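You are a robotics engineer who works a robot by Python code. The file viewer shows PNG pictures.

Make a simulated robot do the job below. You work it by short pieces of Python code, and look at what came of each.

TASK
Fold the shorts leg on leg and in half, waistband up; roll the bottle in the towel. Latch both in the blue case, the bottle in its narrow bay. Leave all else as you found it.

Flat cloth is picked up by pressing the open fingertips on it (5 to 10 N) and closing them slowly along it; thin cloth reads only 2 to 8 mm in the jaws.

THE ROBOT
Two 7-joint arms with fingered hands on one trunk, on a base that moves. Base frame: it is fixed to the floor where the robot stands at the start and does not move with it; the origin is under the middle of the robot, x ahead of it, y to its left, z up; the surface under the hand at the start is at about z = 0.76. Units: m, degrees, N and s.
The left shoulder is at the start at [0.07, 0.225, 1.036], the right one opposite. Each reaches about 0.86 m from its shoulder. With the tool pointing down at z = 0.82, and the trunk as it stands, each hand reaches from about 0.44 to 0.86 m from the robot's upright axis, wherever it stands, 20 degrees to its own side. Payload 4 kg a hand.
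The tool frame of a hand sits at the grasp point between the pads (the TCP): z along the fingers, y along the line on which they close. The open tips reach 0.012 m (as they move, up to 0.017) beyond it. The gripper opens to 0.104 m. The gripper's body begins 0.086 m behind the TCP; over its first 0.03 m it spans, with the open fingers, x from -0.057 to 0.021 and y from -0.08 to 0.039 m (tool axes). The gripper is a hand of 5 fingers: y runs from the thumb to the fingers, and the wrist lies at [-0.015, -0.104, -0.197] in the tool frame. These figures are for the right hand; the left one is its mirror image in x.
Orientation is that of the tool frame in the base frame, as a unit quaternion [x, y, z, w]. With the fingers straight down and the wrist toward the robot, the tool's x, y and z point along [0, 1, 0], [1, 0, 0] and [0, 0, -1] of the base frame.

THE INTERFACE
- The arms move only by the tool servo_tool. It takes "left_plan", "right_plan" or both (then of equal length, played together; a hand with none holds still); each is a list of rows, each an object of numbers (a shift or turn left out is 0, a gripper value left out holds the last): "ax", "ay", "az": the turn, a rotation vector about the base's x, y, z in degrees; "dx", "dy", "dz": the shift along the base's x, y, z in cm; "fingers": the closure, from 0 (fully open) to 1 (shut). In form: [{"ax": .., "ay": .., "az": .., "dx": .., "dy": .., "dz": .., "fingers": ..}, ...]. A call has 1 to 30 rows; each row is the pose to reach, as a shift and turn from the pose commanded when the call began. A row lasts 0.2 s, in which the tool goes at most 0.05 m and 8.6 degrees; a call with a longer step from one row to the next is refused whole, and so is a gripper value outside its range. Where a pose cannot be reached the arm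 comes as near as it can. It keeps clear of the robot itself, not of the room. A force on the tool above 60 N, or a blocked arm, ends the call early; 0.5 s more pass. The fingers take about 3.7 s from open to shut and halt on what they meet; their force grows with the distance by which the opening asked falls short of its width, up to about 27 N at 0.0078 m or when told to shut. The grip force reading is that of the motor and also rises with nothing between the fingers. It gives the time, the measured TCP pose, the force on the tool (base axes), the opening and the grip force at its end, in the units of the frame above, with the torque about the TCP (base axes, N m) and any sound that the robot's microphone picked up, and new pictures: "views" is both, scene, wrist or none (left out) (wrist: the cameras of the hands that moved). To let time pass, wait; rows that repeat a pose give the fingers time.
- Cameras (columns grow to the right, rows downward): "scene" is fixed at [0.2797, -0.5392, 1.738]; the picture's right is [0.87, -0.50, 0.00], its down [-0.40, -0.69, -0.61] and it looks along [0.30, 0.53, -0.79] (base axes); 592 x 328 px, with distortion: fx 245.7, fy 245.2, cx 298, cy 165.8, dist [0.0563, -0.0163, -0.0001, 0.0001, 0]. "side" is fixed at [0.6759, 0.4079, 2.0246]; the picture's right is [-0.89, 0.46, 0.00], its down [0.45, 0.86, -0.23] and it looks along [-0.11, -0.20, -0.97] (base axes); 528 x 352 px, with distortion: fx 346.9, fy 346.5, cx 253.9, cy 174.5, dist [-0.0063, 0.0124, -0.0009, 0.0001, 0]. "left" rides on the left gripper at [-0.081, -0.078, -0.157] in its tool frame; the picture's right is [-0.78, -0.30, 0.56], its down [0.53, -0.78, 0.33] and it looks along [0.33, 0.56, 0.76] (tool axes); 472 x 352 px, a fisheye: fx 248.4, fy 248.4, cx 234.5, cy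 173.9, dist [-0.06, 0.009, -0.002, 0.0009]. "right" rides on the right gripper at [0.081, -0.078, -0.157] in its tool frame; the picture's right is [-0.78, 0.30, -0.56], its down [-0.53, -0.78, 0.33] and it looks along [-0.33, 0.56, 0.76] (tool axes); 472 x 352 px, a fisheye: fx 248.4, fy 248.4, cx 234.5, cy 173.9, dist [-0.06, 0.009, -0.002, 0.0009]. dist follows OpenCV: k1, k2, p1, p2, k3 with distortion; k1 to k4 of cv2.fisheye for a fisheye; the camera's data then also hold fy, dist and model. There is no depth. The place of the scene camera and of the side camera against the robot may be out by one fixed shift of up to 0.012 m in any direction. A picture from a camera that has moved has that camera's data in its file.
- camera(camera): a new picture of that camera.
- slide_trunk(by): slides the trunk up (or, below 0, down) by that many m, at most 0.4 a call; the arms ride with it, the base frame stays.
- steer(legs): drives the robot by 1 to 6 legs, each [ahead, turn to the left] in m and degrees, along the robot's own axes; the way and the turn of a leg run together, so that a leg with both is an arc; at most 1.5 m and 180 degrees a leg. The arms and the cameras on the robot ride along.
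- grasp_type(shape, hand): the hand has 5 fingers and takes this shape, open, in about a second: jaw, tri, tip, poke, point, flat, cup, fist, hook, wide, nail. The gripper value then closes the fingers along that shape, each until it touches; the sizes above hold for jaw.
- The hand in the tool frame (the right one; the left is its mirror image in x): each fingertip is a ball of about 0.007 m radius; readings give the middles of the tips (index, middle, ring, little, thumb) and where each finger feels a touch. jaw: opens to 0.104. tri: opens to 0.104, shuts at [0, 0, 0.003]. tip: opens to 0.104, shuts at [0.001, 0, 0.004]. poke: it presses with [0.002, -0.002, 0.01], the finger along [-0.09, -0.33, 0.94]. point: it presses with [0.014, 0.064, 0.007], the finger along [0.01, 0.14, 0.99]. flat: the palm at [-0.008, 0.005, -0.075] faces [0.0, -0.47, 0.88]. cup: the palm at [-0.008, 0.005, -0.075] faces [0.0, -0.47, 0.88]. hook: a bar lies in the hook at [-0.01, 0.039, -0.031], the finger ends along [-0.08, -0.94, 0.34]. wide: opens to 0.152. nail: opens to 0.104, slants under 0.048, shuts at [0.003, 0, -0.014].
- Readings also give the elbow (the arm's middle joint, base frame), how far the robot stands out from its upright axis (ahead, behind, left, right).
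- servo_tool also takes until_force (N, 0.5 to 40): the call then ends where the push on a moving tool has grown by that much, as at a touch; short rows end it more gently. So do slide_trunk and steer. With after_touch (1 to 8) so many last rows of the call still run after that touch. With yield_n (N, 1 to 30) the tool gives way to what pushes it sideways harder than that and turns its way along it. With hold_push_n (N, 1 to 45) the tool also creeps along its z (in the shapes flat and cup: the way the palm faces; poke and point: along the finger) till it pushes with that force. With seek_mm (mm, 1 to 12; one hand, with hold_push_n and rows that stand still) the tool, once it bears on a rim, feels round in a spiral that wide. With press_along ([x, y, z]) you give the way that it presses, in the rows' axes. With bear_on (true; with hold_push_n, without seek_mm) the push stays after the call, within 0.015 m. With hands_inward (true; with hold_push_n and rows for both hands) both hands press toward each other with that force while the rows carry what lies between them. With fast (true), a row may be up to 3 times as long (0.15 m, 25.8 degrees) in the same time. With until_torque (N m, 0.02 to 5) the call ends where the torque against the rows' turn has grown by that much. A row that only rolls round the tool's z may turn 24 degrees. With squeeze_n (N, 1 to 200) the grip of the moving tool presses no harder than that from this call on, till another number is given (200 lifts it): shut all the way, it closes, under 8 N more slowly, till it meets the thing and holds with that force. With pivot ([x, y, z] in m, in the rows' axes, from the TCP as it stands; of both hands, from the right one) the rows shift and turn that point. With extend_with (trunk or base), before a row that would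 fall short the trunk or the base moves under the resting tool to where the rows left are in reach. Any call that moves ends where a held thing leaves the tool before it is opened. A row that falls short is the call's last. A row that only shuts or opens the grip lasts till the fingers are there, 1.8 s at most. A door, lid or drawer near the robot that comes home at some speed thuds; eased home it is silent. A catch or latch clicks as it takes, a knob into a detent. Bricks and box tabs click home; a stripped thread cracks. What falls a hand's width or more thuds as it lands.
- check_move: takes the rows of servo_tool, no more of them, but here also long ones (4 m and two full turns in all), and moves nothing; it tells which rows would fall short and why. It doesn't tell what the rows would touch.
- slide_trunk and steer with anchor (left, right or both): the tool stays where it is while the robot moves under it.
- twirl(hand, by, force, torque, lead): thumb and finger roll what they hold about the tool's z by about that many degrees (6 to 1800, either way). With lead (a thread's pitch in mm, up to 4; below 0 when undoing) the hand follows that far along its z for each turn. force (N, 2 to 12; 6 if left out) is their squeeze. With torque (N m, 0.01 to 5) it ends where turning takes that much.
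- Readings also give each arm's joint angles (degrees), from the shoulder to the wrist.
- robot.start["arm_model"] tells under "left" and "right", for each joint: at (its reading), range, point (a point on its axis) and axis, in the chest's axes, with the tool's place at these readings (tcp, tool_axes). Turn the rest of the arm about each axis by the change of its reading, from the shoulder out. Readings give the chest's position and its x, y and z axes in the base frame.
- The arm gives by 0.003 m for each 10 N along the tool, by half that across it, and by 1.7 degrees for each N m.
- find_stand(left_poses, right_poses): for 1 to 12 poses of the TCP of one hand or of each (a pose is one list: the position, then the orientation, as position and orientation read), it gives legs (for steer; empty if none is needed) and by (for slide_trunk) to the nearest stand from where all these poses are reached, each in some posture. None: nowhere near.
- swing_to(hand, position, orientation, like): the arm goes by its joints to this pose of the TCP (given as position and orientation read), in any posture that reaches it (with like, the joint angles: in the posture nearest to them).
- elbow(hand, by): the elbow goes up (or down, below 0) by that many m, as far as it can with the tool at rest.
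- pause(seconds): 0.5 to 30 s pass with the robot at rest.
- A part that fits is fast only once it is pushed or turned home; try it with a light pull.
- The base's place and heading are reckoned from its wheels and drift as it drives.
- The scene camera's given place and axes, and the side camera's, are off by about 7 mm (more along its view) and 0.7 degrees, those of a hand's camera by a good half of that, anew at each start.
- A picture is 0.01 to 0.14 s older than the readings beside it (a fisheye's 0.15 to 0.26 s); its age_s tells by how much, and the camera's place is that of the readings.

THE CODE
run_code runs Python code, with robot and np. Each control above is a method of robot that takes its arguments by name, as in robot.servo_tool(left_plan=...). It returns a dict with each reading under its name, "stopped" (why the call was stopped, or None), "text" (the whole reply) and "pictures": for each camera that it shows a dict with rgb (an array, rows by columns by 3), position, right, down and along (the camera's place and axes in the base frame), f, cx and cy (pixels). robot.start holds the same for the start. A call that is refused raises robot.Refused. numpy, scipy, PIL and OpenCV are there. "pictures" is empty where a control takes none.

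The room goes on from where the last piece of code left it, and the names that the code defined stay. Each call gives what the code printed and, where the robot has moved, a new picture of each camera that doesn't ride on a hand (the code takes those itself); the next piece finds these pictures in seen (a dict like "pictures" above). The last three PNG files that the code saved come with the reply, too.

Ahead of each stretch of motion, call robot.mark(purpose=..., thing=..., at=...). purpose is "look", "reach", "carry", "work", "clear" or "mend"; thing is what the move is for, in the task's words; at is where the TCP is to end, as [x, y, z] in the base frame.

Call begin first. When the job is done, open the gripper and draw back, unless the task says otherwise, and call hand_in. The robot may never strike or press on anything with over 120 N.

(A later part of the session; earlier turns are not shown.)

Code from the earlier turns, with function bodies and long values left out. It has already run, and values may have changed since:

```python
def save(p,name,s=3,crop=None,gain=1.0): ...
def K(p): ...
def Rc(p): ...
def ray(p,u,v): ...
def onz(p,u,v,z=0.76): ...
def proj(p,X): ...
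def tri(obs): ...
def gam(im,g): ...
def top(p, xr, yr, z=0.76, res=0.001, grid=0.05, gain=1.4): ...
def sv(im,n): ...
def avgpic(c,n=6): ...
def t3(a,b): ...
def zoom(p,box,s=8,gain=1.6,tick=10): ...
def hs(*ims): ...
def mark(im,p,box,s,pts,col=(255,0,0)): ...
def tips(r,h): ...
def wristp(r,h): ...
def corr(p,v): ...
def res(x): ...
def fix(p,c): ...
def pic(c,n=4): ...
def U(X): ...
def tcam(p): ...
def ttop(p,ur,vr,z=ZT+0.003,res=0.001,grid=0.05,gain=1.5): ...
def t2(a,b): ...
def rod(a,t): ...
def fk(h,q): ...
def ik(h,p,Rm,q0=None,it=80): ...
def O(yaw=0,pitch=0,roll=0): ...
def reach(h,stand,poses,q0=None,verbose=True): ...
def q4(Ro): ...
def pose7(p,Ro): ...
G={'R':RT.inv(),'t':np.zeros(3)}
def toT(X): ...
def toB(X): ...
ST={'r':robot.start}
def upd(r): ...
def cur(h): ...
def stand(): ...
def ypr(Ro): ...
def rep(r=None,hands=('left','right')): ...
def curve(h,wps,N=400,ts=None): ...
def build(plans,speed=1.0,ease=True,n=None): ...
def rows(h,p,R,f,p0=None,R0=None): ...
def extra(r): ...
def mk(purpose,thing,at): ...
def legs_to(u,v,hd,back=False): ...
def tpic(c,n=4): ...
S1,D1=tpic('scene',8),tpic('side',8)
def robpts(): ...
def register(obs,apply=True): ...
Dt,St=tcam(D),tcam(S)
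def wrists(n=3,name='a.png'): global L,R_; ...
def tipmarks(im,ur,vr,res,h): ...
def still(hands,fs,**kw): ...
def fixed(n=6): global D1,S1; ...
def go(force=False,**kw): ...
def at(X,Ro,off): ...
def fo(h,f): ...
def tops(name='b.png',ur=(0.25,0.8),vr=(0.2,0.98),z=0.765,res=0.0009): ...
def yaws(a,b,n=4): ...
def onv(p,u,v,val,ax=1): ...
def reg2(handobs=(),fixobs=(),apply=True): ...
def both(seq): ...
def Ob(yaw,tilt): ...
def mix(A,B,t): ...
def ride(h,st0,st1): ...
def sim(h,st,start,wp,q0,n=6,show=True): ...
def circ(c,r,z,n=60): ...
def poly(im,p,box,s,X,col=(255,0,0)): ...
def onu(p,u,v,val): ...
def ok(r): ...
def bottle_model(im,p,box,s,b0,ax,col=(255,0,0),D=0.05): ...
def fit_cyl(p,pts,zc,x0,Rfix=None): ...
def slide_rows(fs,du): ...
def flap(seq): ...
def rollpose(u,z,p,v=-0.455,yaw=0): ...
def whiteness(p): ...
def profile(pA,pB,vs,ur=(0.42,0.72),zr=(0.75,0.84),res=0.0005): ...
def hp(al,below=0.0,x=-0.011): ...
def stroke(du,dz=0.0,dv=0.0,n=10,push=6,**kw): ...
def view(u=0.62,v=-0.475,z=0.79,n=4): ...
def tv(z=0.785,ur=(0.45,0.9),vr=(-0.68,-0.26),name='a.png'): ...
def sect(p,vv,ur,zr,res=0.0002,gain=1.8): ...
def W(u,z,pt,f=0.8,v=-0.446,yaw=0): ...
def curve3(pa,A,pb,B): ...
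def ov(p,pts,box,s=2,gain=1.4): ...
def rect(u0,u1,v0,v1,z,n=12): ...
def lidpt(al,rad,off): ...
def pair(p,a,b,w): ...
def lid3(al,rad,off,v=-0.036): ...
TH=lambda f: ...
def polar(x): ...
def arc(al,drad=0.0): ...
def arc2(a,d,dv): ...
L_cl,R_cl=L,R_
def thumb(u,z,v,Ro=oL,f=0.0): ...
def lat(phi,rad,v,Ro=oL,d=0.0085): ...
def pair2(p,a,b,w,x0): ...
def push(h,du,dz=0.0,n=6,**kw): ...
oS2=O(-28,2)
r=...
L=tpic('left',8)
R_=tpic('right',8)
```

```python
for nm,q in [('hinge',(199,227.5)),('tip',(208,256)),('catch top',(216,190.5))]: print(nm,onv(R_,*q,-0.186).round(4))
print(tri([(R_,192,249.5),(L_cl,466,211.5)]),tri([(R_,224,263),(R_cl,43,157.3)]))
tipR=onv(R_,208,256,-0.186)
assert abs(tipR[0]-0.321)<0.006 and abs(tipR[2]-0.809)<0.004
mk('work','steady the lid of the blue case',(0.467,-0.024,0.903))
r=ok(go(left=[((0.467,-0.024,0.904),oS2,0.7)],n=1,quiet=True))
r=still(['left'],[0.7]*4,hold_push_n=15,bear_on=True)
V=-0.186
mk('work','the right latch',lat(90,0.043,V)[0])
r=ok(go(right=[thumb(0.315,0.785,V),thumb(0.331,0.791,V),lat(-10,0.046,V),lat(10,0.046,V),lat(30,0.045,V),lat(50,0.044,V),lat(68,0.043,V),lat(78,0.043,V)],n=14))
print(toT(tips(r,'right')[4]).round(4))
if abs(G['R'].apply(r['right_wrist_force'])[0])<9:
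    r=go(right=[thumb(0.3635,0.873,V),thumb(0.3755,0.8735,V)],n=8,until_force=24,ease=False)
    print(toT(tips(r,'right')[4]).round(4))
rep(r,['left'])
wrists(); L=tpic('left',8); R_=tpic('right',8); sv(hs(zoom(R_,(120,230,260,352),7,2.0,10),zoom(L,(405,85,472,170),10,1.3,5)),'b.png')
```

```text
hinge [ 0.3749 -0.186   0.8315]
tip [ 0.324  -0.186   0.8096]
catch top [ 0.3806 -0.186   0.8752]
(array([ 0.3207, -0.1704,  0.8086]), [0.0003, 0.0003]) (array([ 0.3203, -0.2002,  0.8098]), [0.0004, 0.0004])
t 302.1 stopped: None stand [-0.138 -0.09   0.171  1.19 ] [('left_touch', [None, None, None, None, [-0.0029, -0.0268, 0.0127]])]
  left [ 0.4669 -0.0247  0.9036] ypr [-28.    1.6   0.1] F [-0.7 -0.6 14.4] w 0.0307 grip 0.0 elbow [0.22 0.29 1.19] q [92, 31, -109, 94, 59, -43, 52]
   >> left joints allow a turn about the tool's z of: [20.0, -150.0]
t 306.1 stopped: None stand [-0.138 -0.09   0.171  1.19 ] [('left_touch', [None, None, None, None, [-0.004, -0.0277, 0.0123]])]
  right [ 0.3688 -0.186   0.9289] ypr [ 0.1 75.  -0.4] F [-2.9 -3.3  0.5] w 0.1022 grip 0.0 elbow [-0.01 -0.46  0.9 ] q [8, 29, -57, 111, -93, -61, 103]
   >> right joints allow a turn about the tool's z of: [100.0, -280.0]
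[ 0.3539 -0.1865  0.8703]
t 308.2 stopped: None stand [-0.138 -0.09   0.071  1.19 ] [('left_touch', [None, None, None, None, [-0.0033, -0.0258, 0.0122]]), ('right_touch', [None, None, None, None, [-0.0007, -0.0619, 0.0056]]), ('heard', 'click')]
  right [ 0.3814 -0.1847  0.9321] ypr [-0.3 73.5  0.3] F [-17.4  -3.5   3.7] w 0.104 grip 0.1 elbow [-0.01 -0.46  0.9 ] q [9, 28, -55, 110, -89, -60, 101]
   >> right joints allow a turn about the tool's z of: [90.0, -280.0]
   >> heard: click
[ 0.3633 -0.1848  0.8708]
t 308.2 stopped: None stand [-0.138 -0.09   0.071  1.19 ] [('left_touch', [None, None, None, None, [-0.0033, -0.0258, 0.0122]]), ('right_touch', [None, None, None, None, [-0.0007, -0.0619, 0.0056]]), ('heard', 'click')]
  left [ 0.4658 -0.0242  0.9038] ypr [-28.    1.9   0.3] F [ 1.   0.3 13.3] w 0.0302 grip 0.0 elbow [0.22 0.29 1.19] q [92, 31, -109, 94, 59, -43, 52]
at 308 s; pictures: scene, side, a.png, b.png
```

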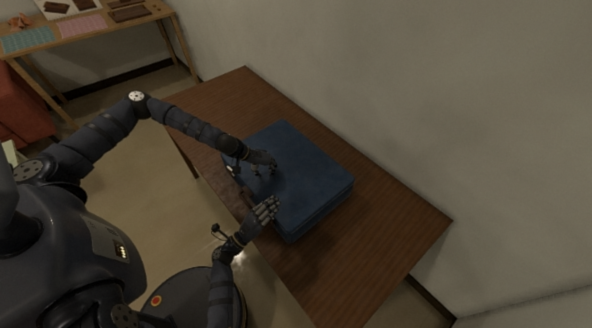

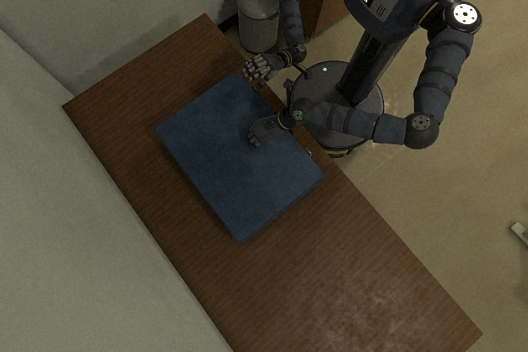

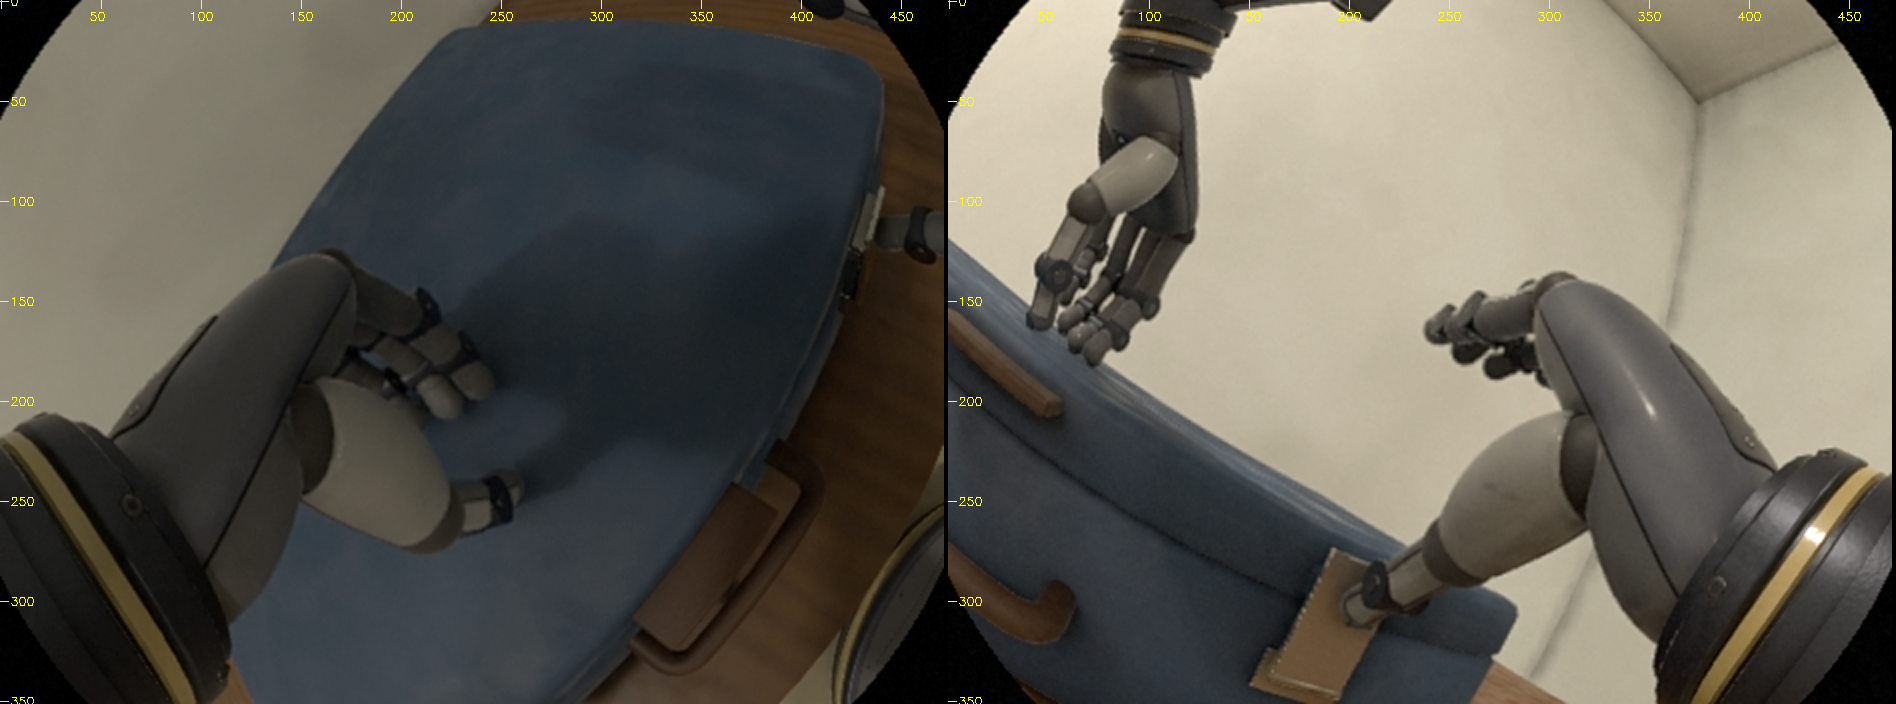

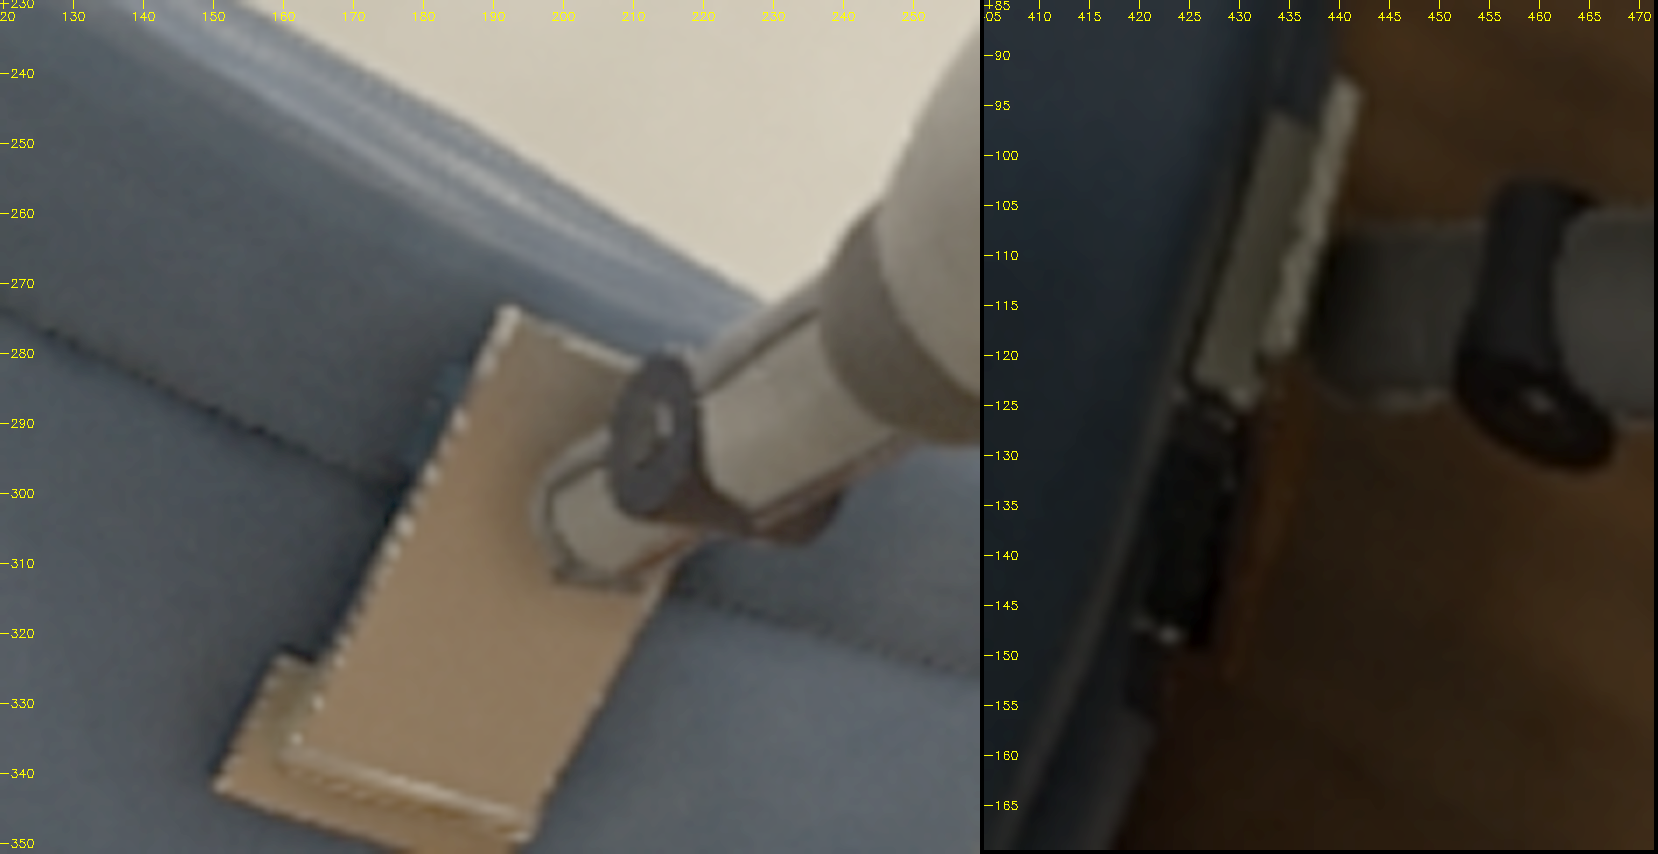

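```python
mk('work','check the latched lid with a light pull',thumb(0.367,-0+0.872,-0.04)[0])
r=ok(go(left=[((0.464,-0.01,0.94),O(-27,3),0.6),((0.44,0.12,0.995),O(-24,7),0.35),((0.41,0.25,1.015),O(-21,10),0.1),((0.40,0.29,1.02),O(-20,10),0.0)],
        right=[thumb(0.342,0.869,-0.183),thumb(0.336,0.865,-0.13),thumb(0.342,0.863,-0.06),thumb(0.359,0.863,-0.04)]))
th=toT(tips(r,'right')[4]); print(th.round(4))
Rb=tpic('right',6); Lb=tpic('left',6)
sv(hs(zoom(Lb,(0,0,472,352),2,1.5,50),zoom(Rb,(0,0,472,352),2,1.3,50)),'a.png')
```

```text
t 312.0 stopped: None stand [-0.138 -0.09   0.171  1.187] []
  left [0.4011 0.29   1.011 ] ypr [-20.4  10.   -0.2] F [-0.1 -1.   0.1] w 0.1038 grip 0.2 elbow [-0.01  0.46  1.2 ] q [106, 83, -108, 108, 87, -41, 6]
  right [ 0.3807 -0.0414  0.9207] ypr [-0.1 76.3  0.1] F [-2.4 -3.4  0.4] w 0.0979 grip 0.1 elbow [ 0.02 -0.33  0.87] q [14, 6, -63, 92, -100, -64, 98]
   >> left joints allow a turn about the tool's z of: [170.0, -160.0]
   >> right joints allow a turn about the tool's z of: [30.0, -250.0]
[ 0.3672 -0.0412  0.8635]
at 313 s; pictures: scene, side, a.png
```

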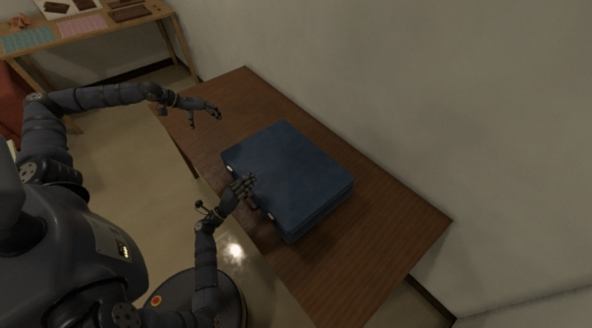

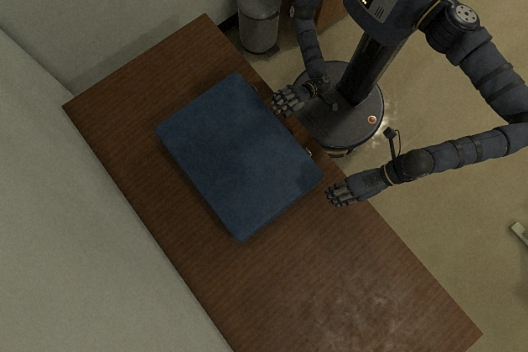

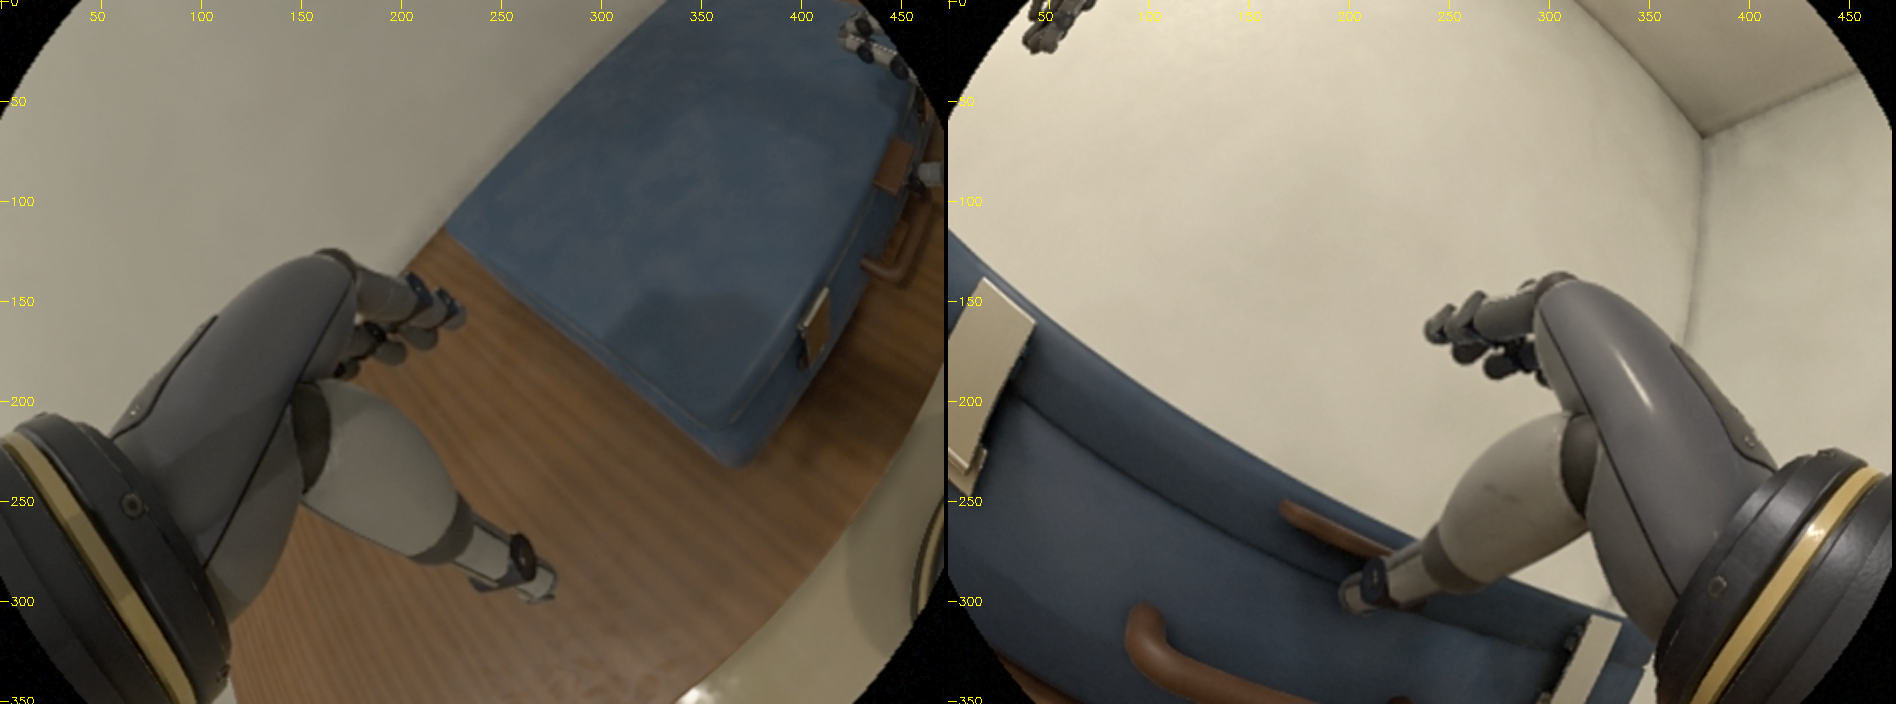

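```python
r=push('right',0.0,0.016,n=5,until_force=6)
Ra=tpic('right',6); La=tpic('left',6)
sv(hs(zoom(Rb,(0,130,360,352),2.6,1.6,50),zoom(Ra,(0,130,360,352),2.6,1.6,50)),'a.png')
sv(hs(zoom(Lb,(320,50,472,245),5,1.7,20),zoom(La,(320,50,472,245),5,1.7,20)),'b.png')
```

```text
t 316.2 stopped: stopped in row 5 (right hand): the force on the tool changed by as much as was asked; the commanded pose now lies on the row's line, as far along as the tool got stand [-0.138 -0.09   0.171  1.187] [('right_touch', [None, None, None, None, [0.0011, -0.0543, -0.0121]])]
  left [0.4015 0.2901 1.011 ] ypr [-20.4  10.   -0.2] F [-0.3 -0.1  0.4] w 0.1038 grip 0.0 elbow [-0.01  0.46  1.2 ] q [106, 83, -108, 108, 87, -41, 6]
  right [ 0.3808 -0.0413  0.9274] ypr [-0.  76.3  0. ] F [-6.5 -3.1 -8.6] w 0.097 grip 0.2 elbow [ 0.02 -0.33  0.87] q [14, 6, -63, 93, -99, -64, 97]
   >> right joints allow a turn about the tool's z of: [30.0, -250.0]
   >> stopped in row 5 (right hand): the force on the tool changed by as much as was asked; the commanded pose now lies on the row's line, as far along as the tool got
[0.0002, -0.061, 0.0012] [ 0.3675 -0.041   0.8679]
at 317 s; pictures: scene, side, a.png, b.png
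```

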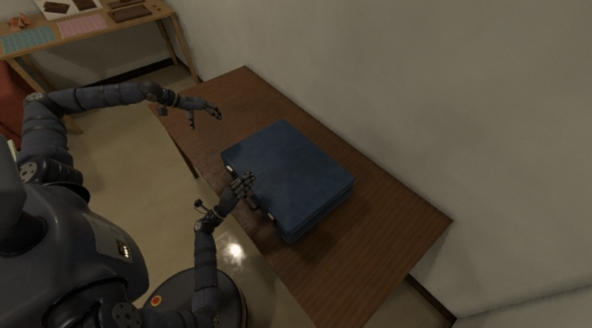

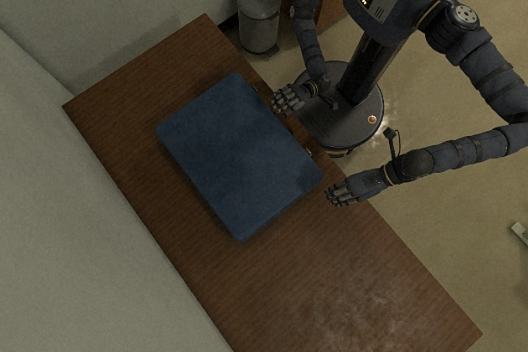

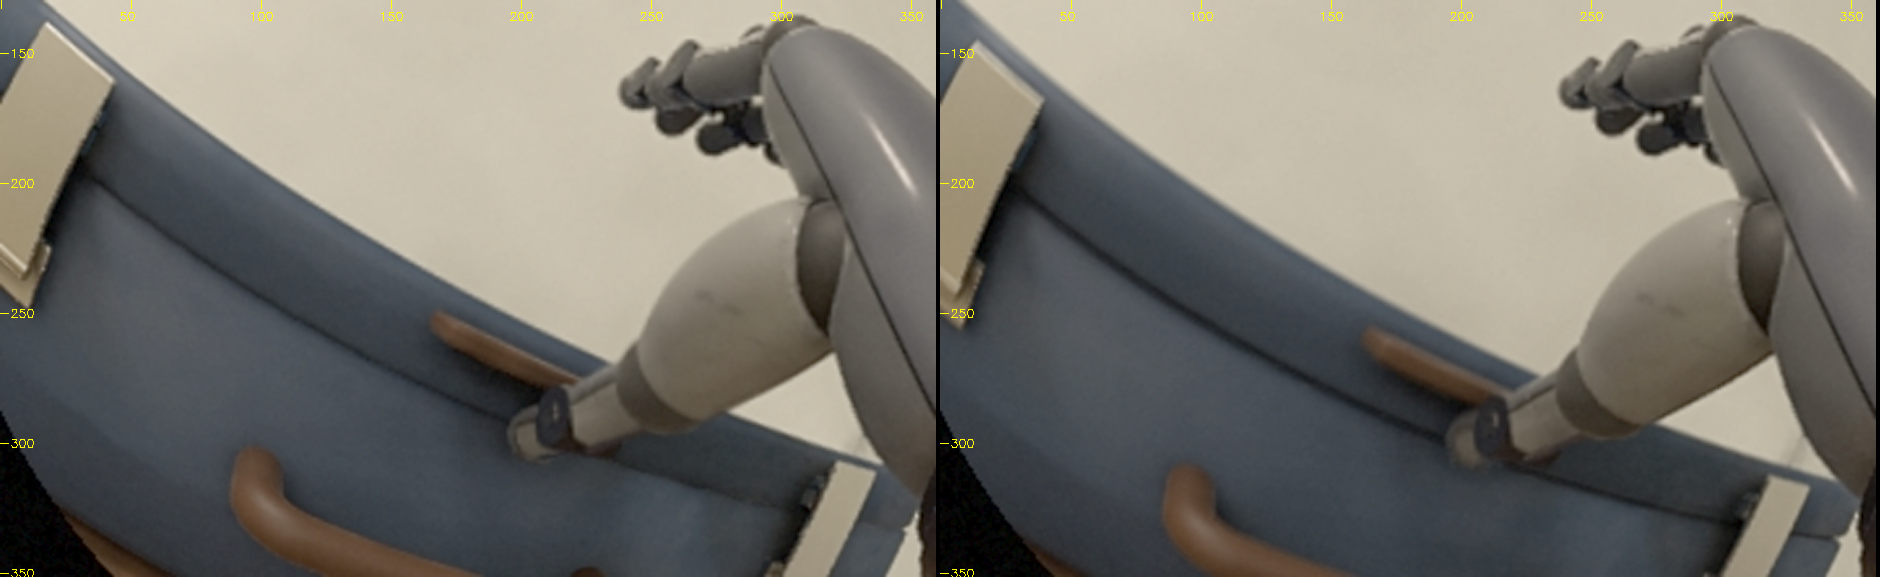

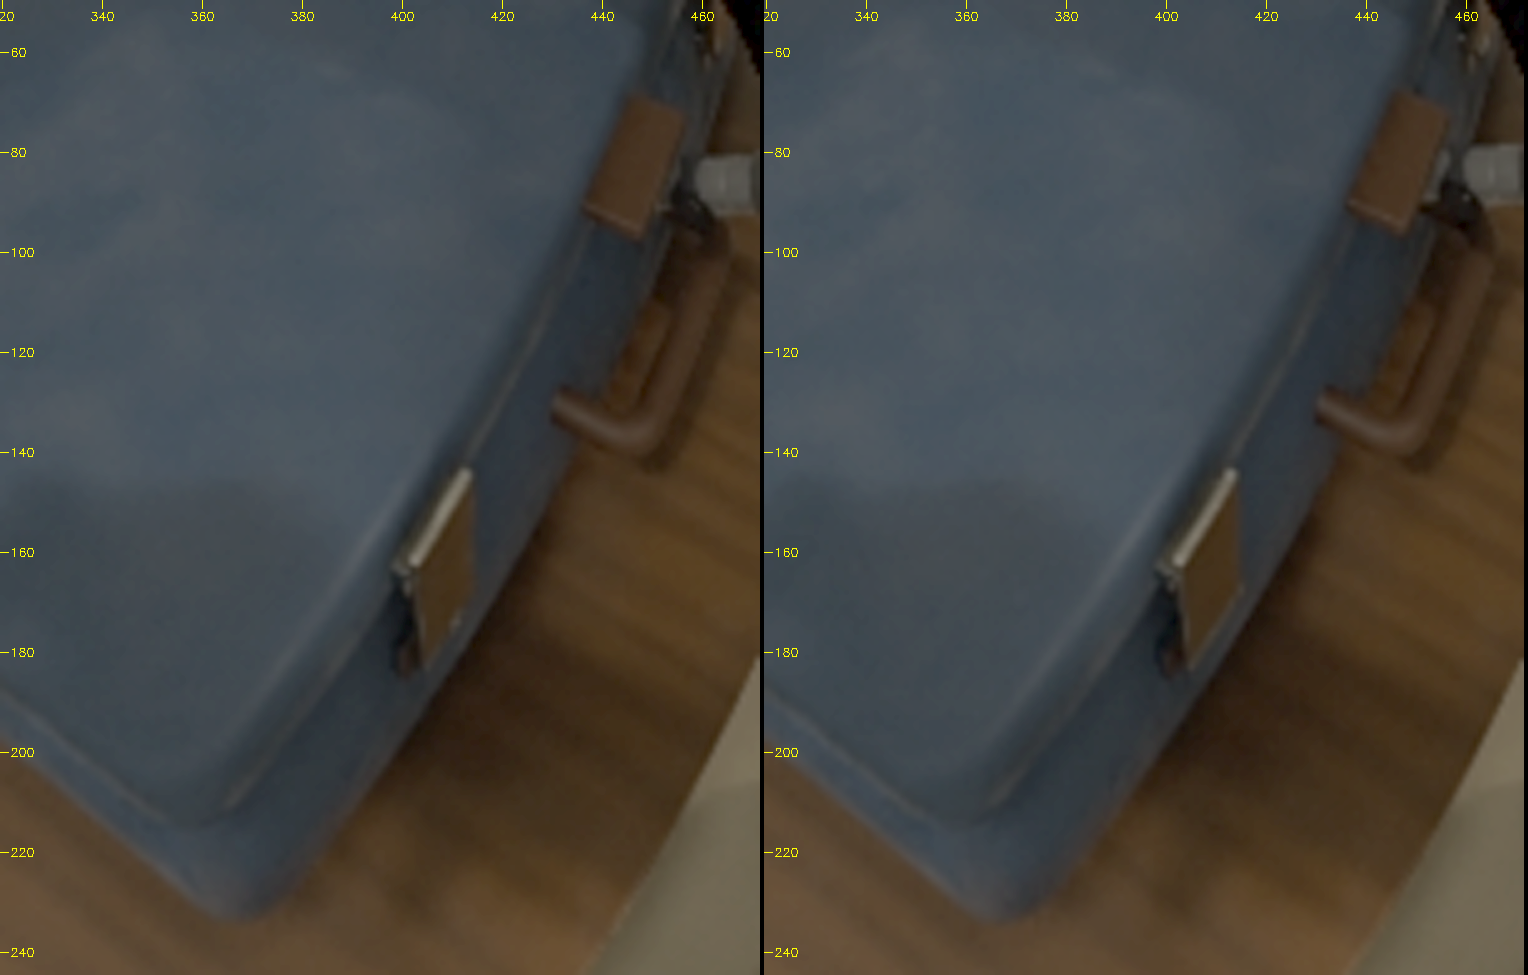

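```python
mk('clear','the blue case',(0.32,-0.36,1.0))
p,Ro=cur('right')
r=ok(go(right=[(tuple(p+[-0.012,0,-0.009]),Ro,0.0),(tuple(p+[-0.055,-0.03,-0.002]),O(2,72),0.0),((0.31,-0.22,0.97),O(10,52),0.0),((0.32,-0.36,1.0),O(18,30),0.0)]))
rep()
wrists(); fixed(8)
sv(np.vstack([hs(zoom(St,(0,0,592,328),1.65,1.3,0),zoom(Dt,(0,0,528,352),1.65,1.3,0)),hs(zoom(S1,(0,0,592,328),1.65,1.3,0),zoom(D1,(0,0,528,352),1.65,1.3,0))]),'b.png')
sv(hs(top(Dt,(0.28,0.85),(-0.36,0.28),0.86,0.0007),top(D1,(0.28,0.85),(-0.36,0.28),0.888,0.0007)),'c.png')
```

```text
Traceback (most recent call last):
  File "code127", line 3, in <module>
    r=ok(go(right=[(tuple(p+[-0.012,0,-0.009]),Ro,0.0),(tuple(p+[-0.055,-0.03,-0.002]),O(2,72),0.0),((0.31,-0.22,0.97),O(10,52),0.0),((0.32,-0.36,1.0),O(18,30),0.0)]))
         ~~^^^^^^^^^^^^^^^^^^^^^^^^^^^^^^^^^^^^^^^^^^^^^^^^^^^^^^^^^^^^^^^^^^^^^^^^^^^^^^^^^^^^^^^^^^^^^^^^^^^^^^^^^^^^^^^^^^^^^^^^^^^^^^^^^^^^^^^^^^^^^^^^^^^^^^^^^^^
  File "code24", line 9, in go
    if 'every row is in reach' not in t and not force: raise RuntimeError(t)
                                                       ^^^^^^^^^^^^^^^^^^^^^
RuntimeError: right hand would fall short: row 7, 8, 9, 10 (row 7: joint 4 at its end (1 is at the shoulder); short by 0.029 m and 5.0 degrees; another posture of the arm reaches the last pose; with extend_with the robot looks for a place from which the rows are in reach)
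right fingertips at the last pose, as now bent (base frame): [[0.404, -0.279, 1.029], [0.412, -0.294, 1.028], [0.418, -0.31, 1.031], [0.416, -0.328, 1.047], [0.315, -0.333, 0.971]]
at 317 s; pictures: scene, side
```

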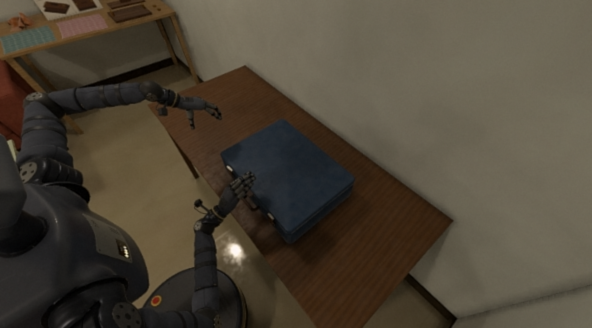

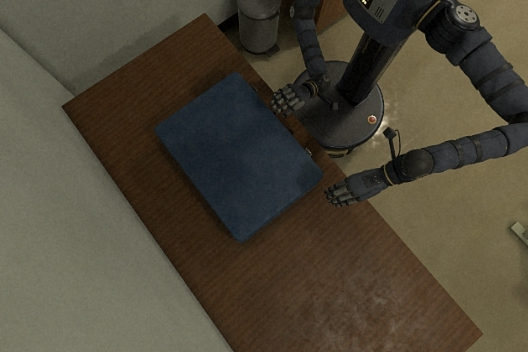

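```python
mk('clear','the blue case',(0.39,-0.39,1.01))
p,Ro=cur('right')
r=ok(go(right=[(tuple(p+[-0.012,0,-0.009]),Ro,0.0),(tuple(p+[-0.05,-0.02,-0.002]),O(2,72),0.0),((0.335,-0.16,0.975),O(8,52),0.0),((0.365,-0.29,1.005),O(14,30),0.0),((0.39,-0.39,1.01),O(18,15),0.0)]))
rep()
wrists(); fixed(8)
sv(np.vstack([hs(zoom(St,(0,0,592,328),1.65,1.3,0),zoom(Dt,(0,0,528,352),1.65,1.3,0)),hs(zoom(S1,(0,0,592,328),1.65,1.3,0),zoom(D1,(0,0,528,352),1.65,1.3,0))]),'b.png')
sv(hs(top(Dt,(0.28,0.85),(-0.36,0.28),0.86,0.0007),top(D1,(0.28,0.85),(-0.36,0.28),0.888,0.0007)),'c.png')
```

```text
t 319.7 stopped: None stand [-0.138 -0.09   0.171  1.187] []
  right [ 0.3901 -0.3908  1.0119] ypr [18.2 14.9 -0. ] F [-1.5 -1.1  0.1] w 0.1021 grip 0.0 elbow [ 0.   -0.63  1.11] q [33, 74, -28, 122, 61, -54, 26]
   >> right joints allow a turn about the tool's z of: [130.0, -200.0]
t 319.7 stopped: None stand [-0.138 -0.09   0.171  1.187] []
  left [0.401  0.2898 1.011 ] ypr [-20.4  10.   -0.2] F [-1.1 -0.8 -0.3] w 0.1038 grip 0.0 elbow [-0.01  0.46  1.2 ] q [106, 83, -108, 108, 87, -41, 6]
  right [ 0.3901 -0.3908  1.0119] ypr [18.2 14.9 -0. ] F [-1.5 -1.1  0.1] w 0.1021 grip 0.0 elbow [ 0.   -0.63  1.11] q [33, 74, -28, 122, 61, -54, 26]
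at 320 s; pictures: scene, side, a.png, b.png, c.png
```

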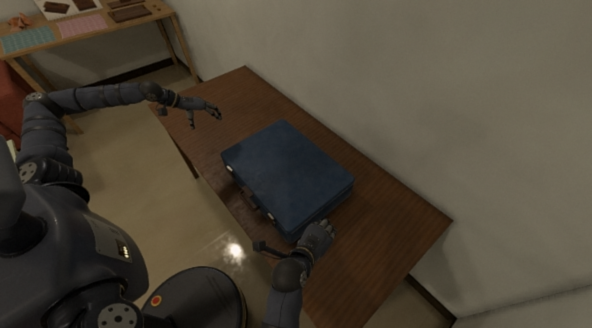

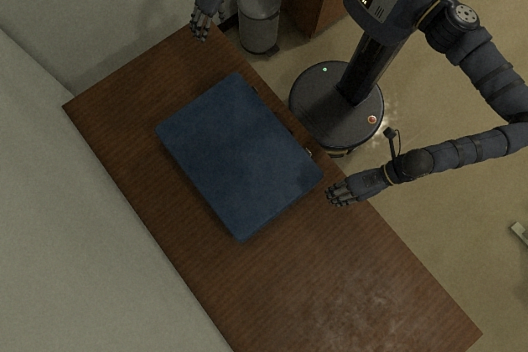

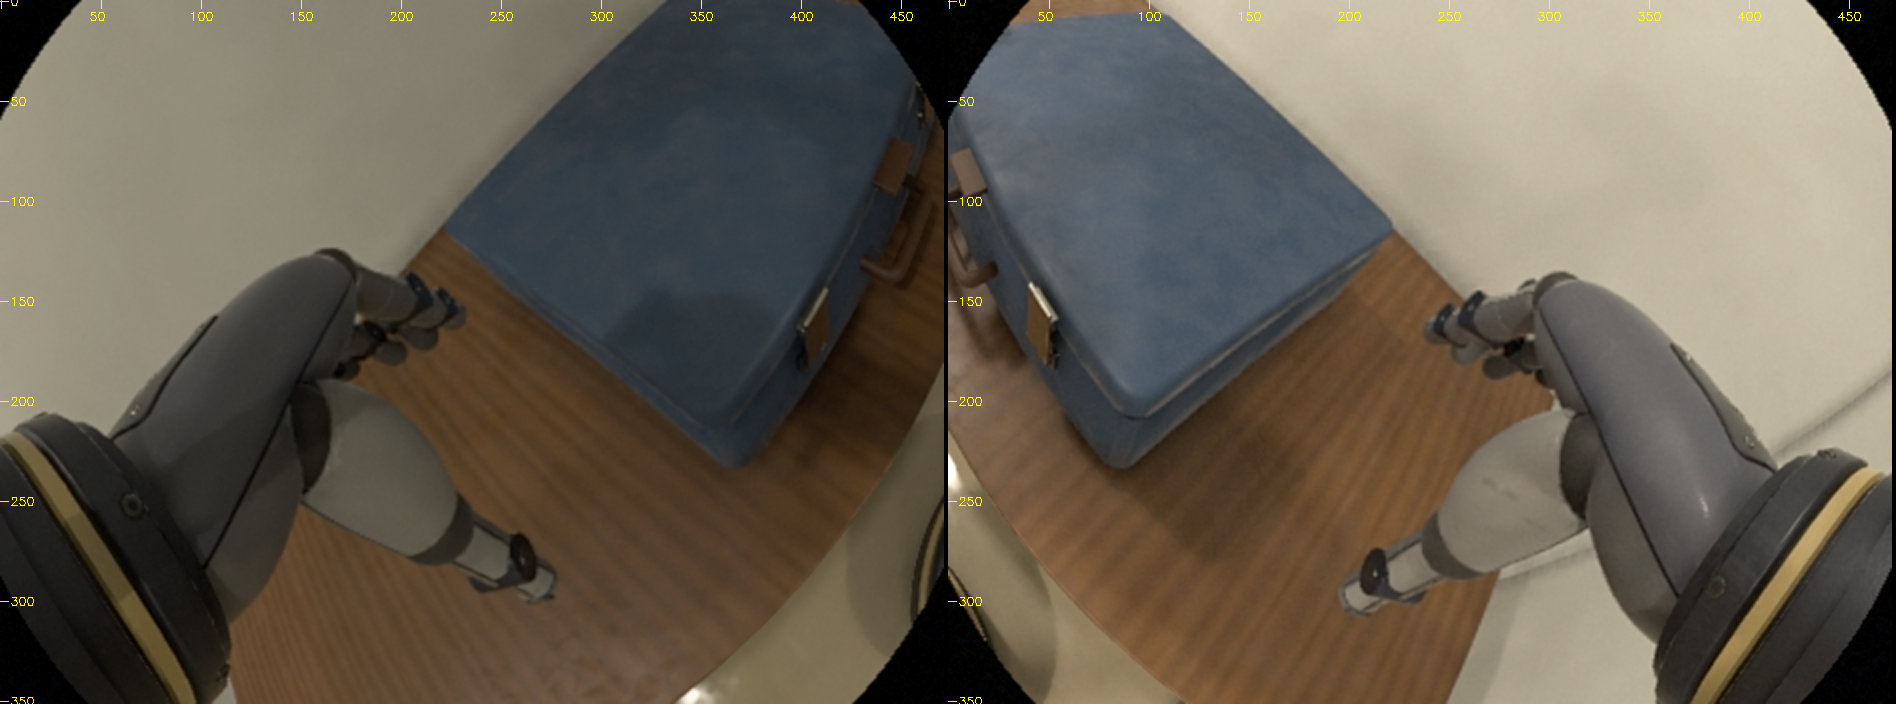

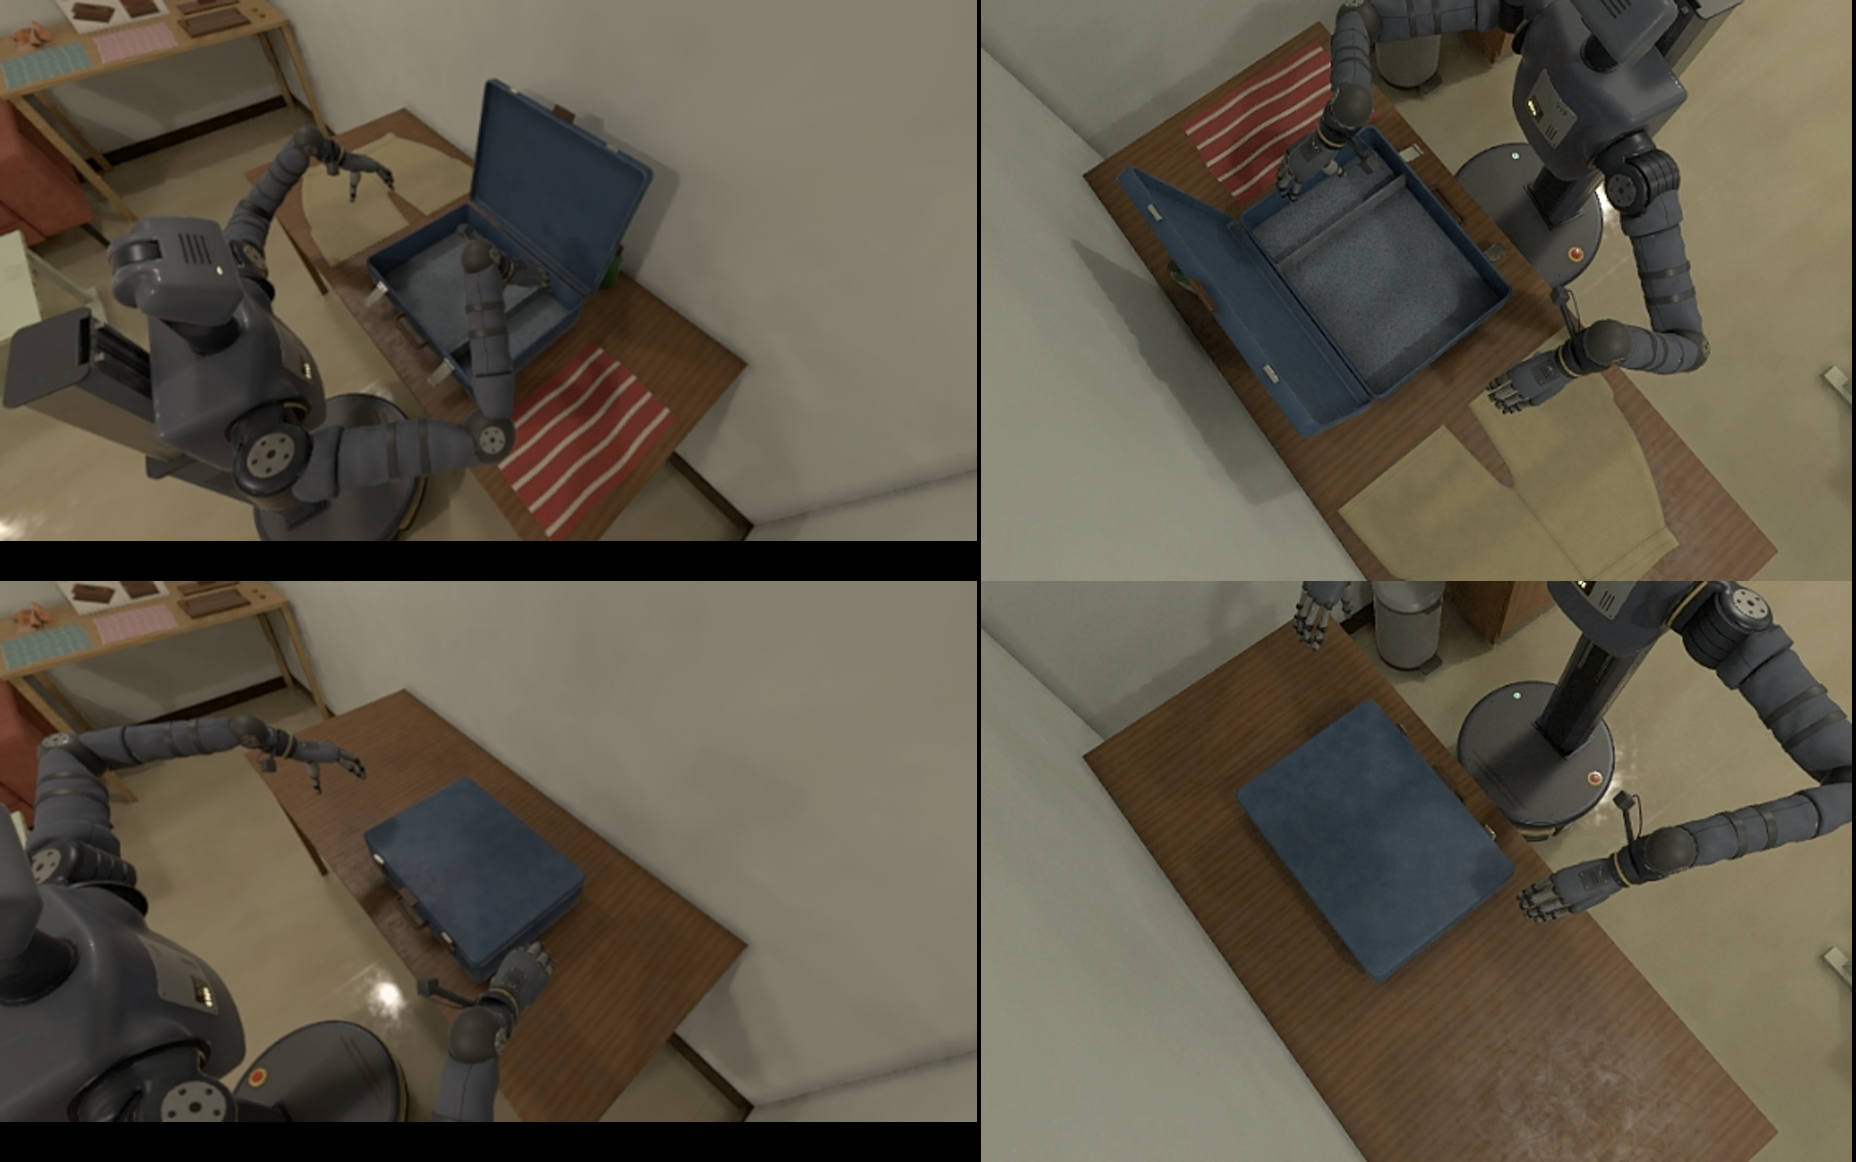

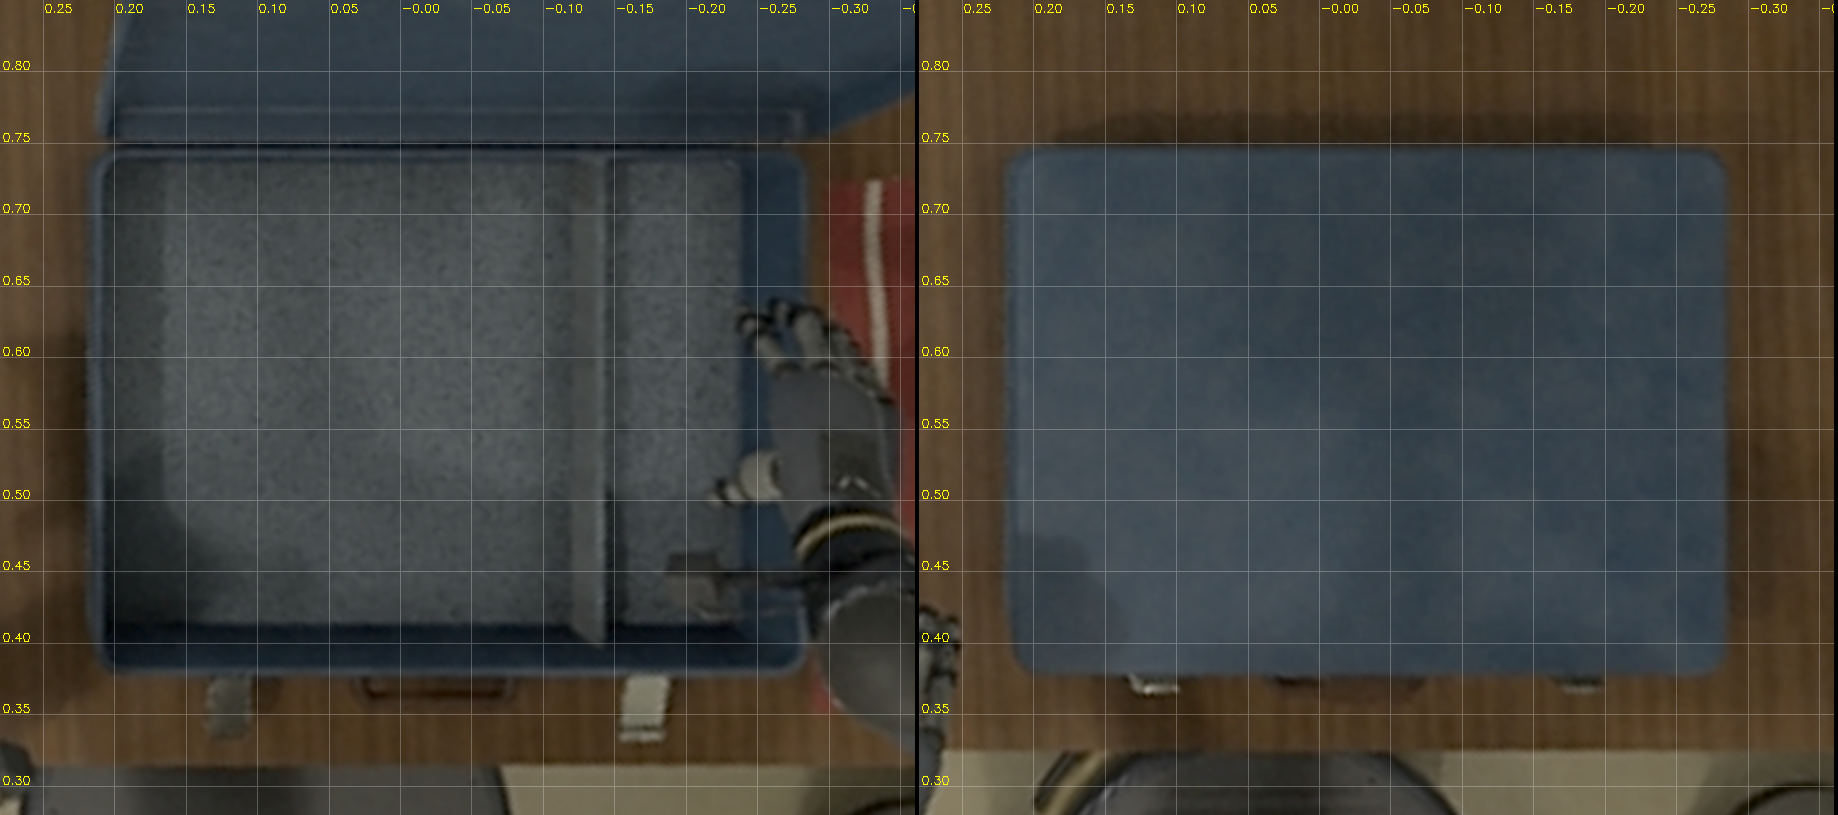

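Request:
hand_in()

```text
Handed in.
```

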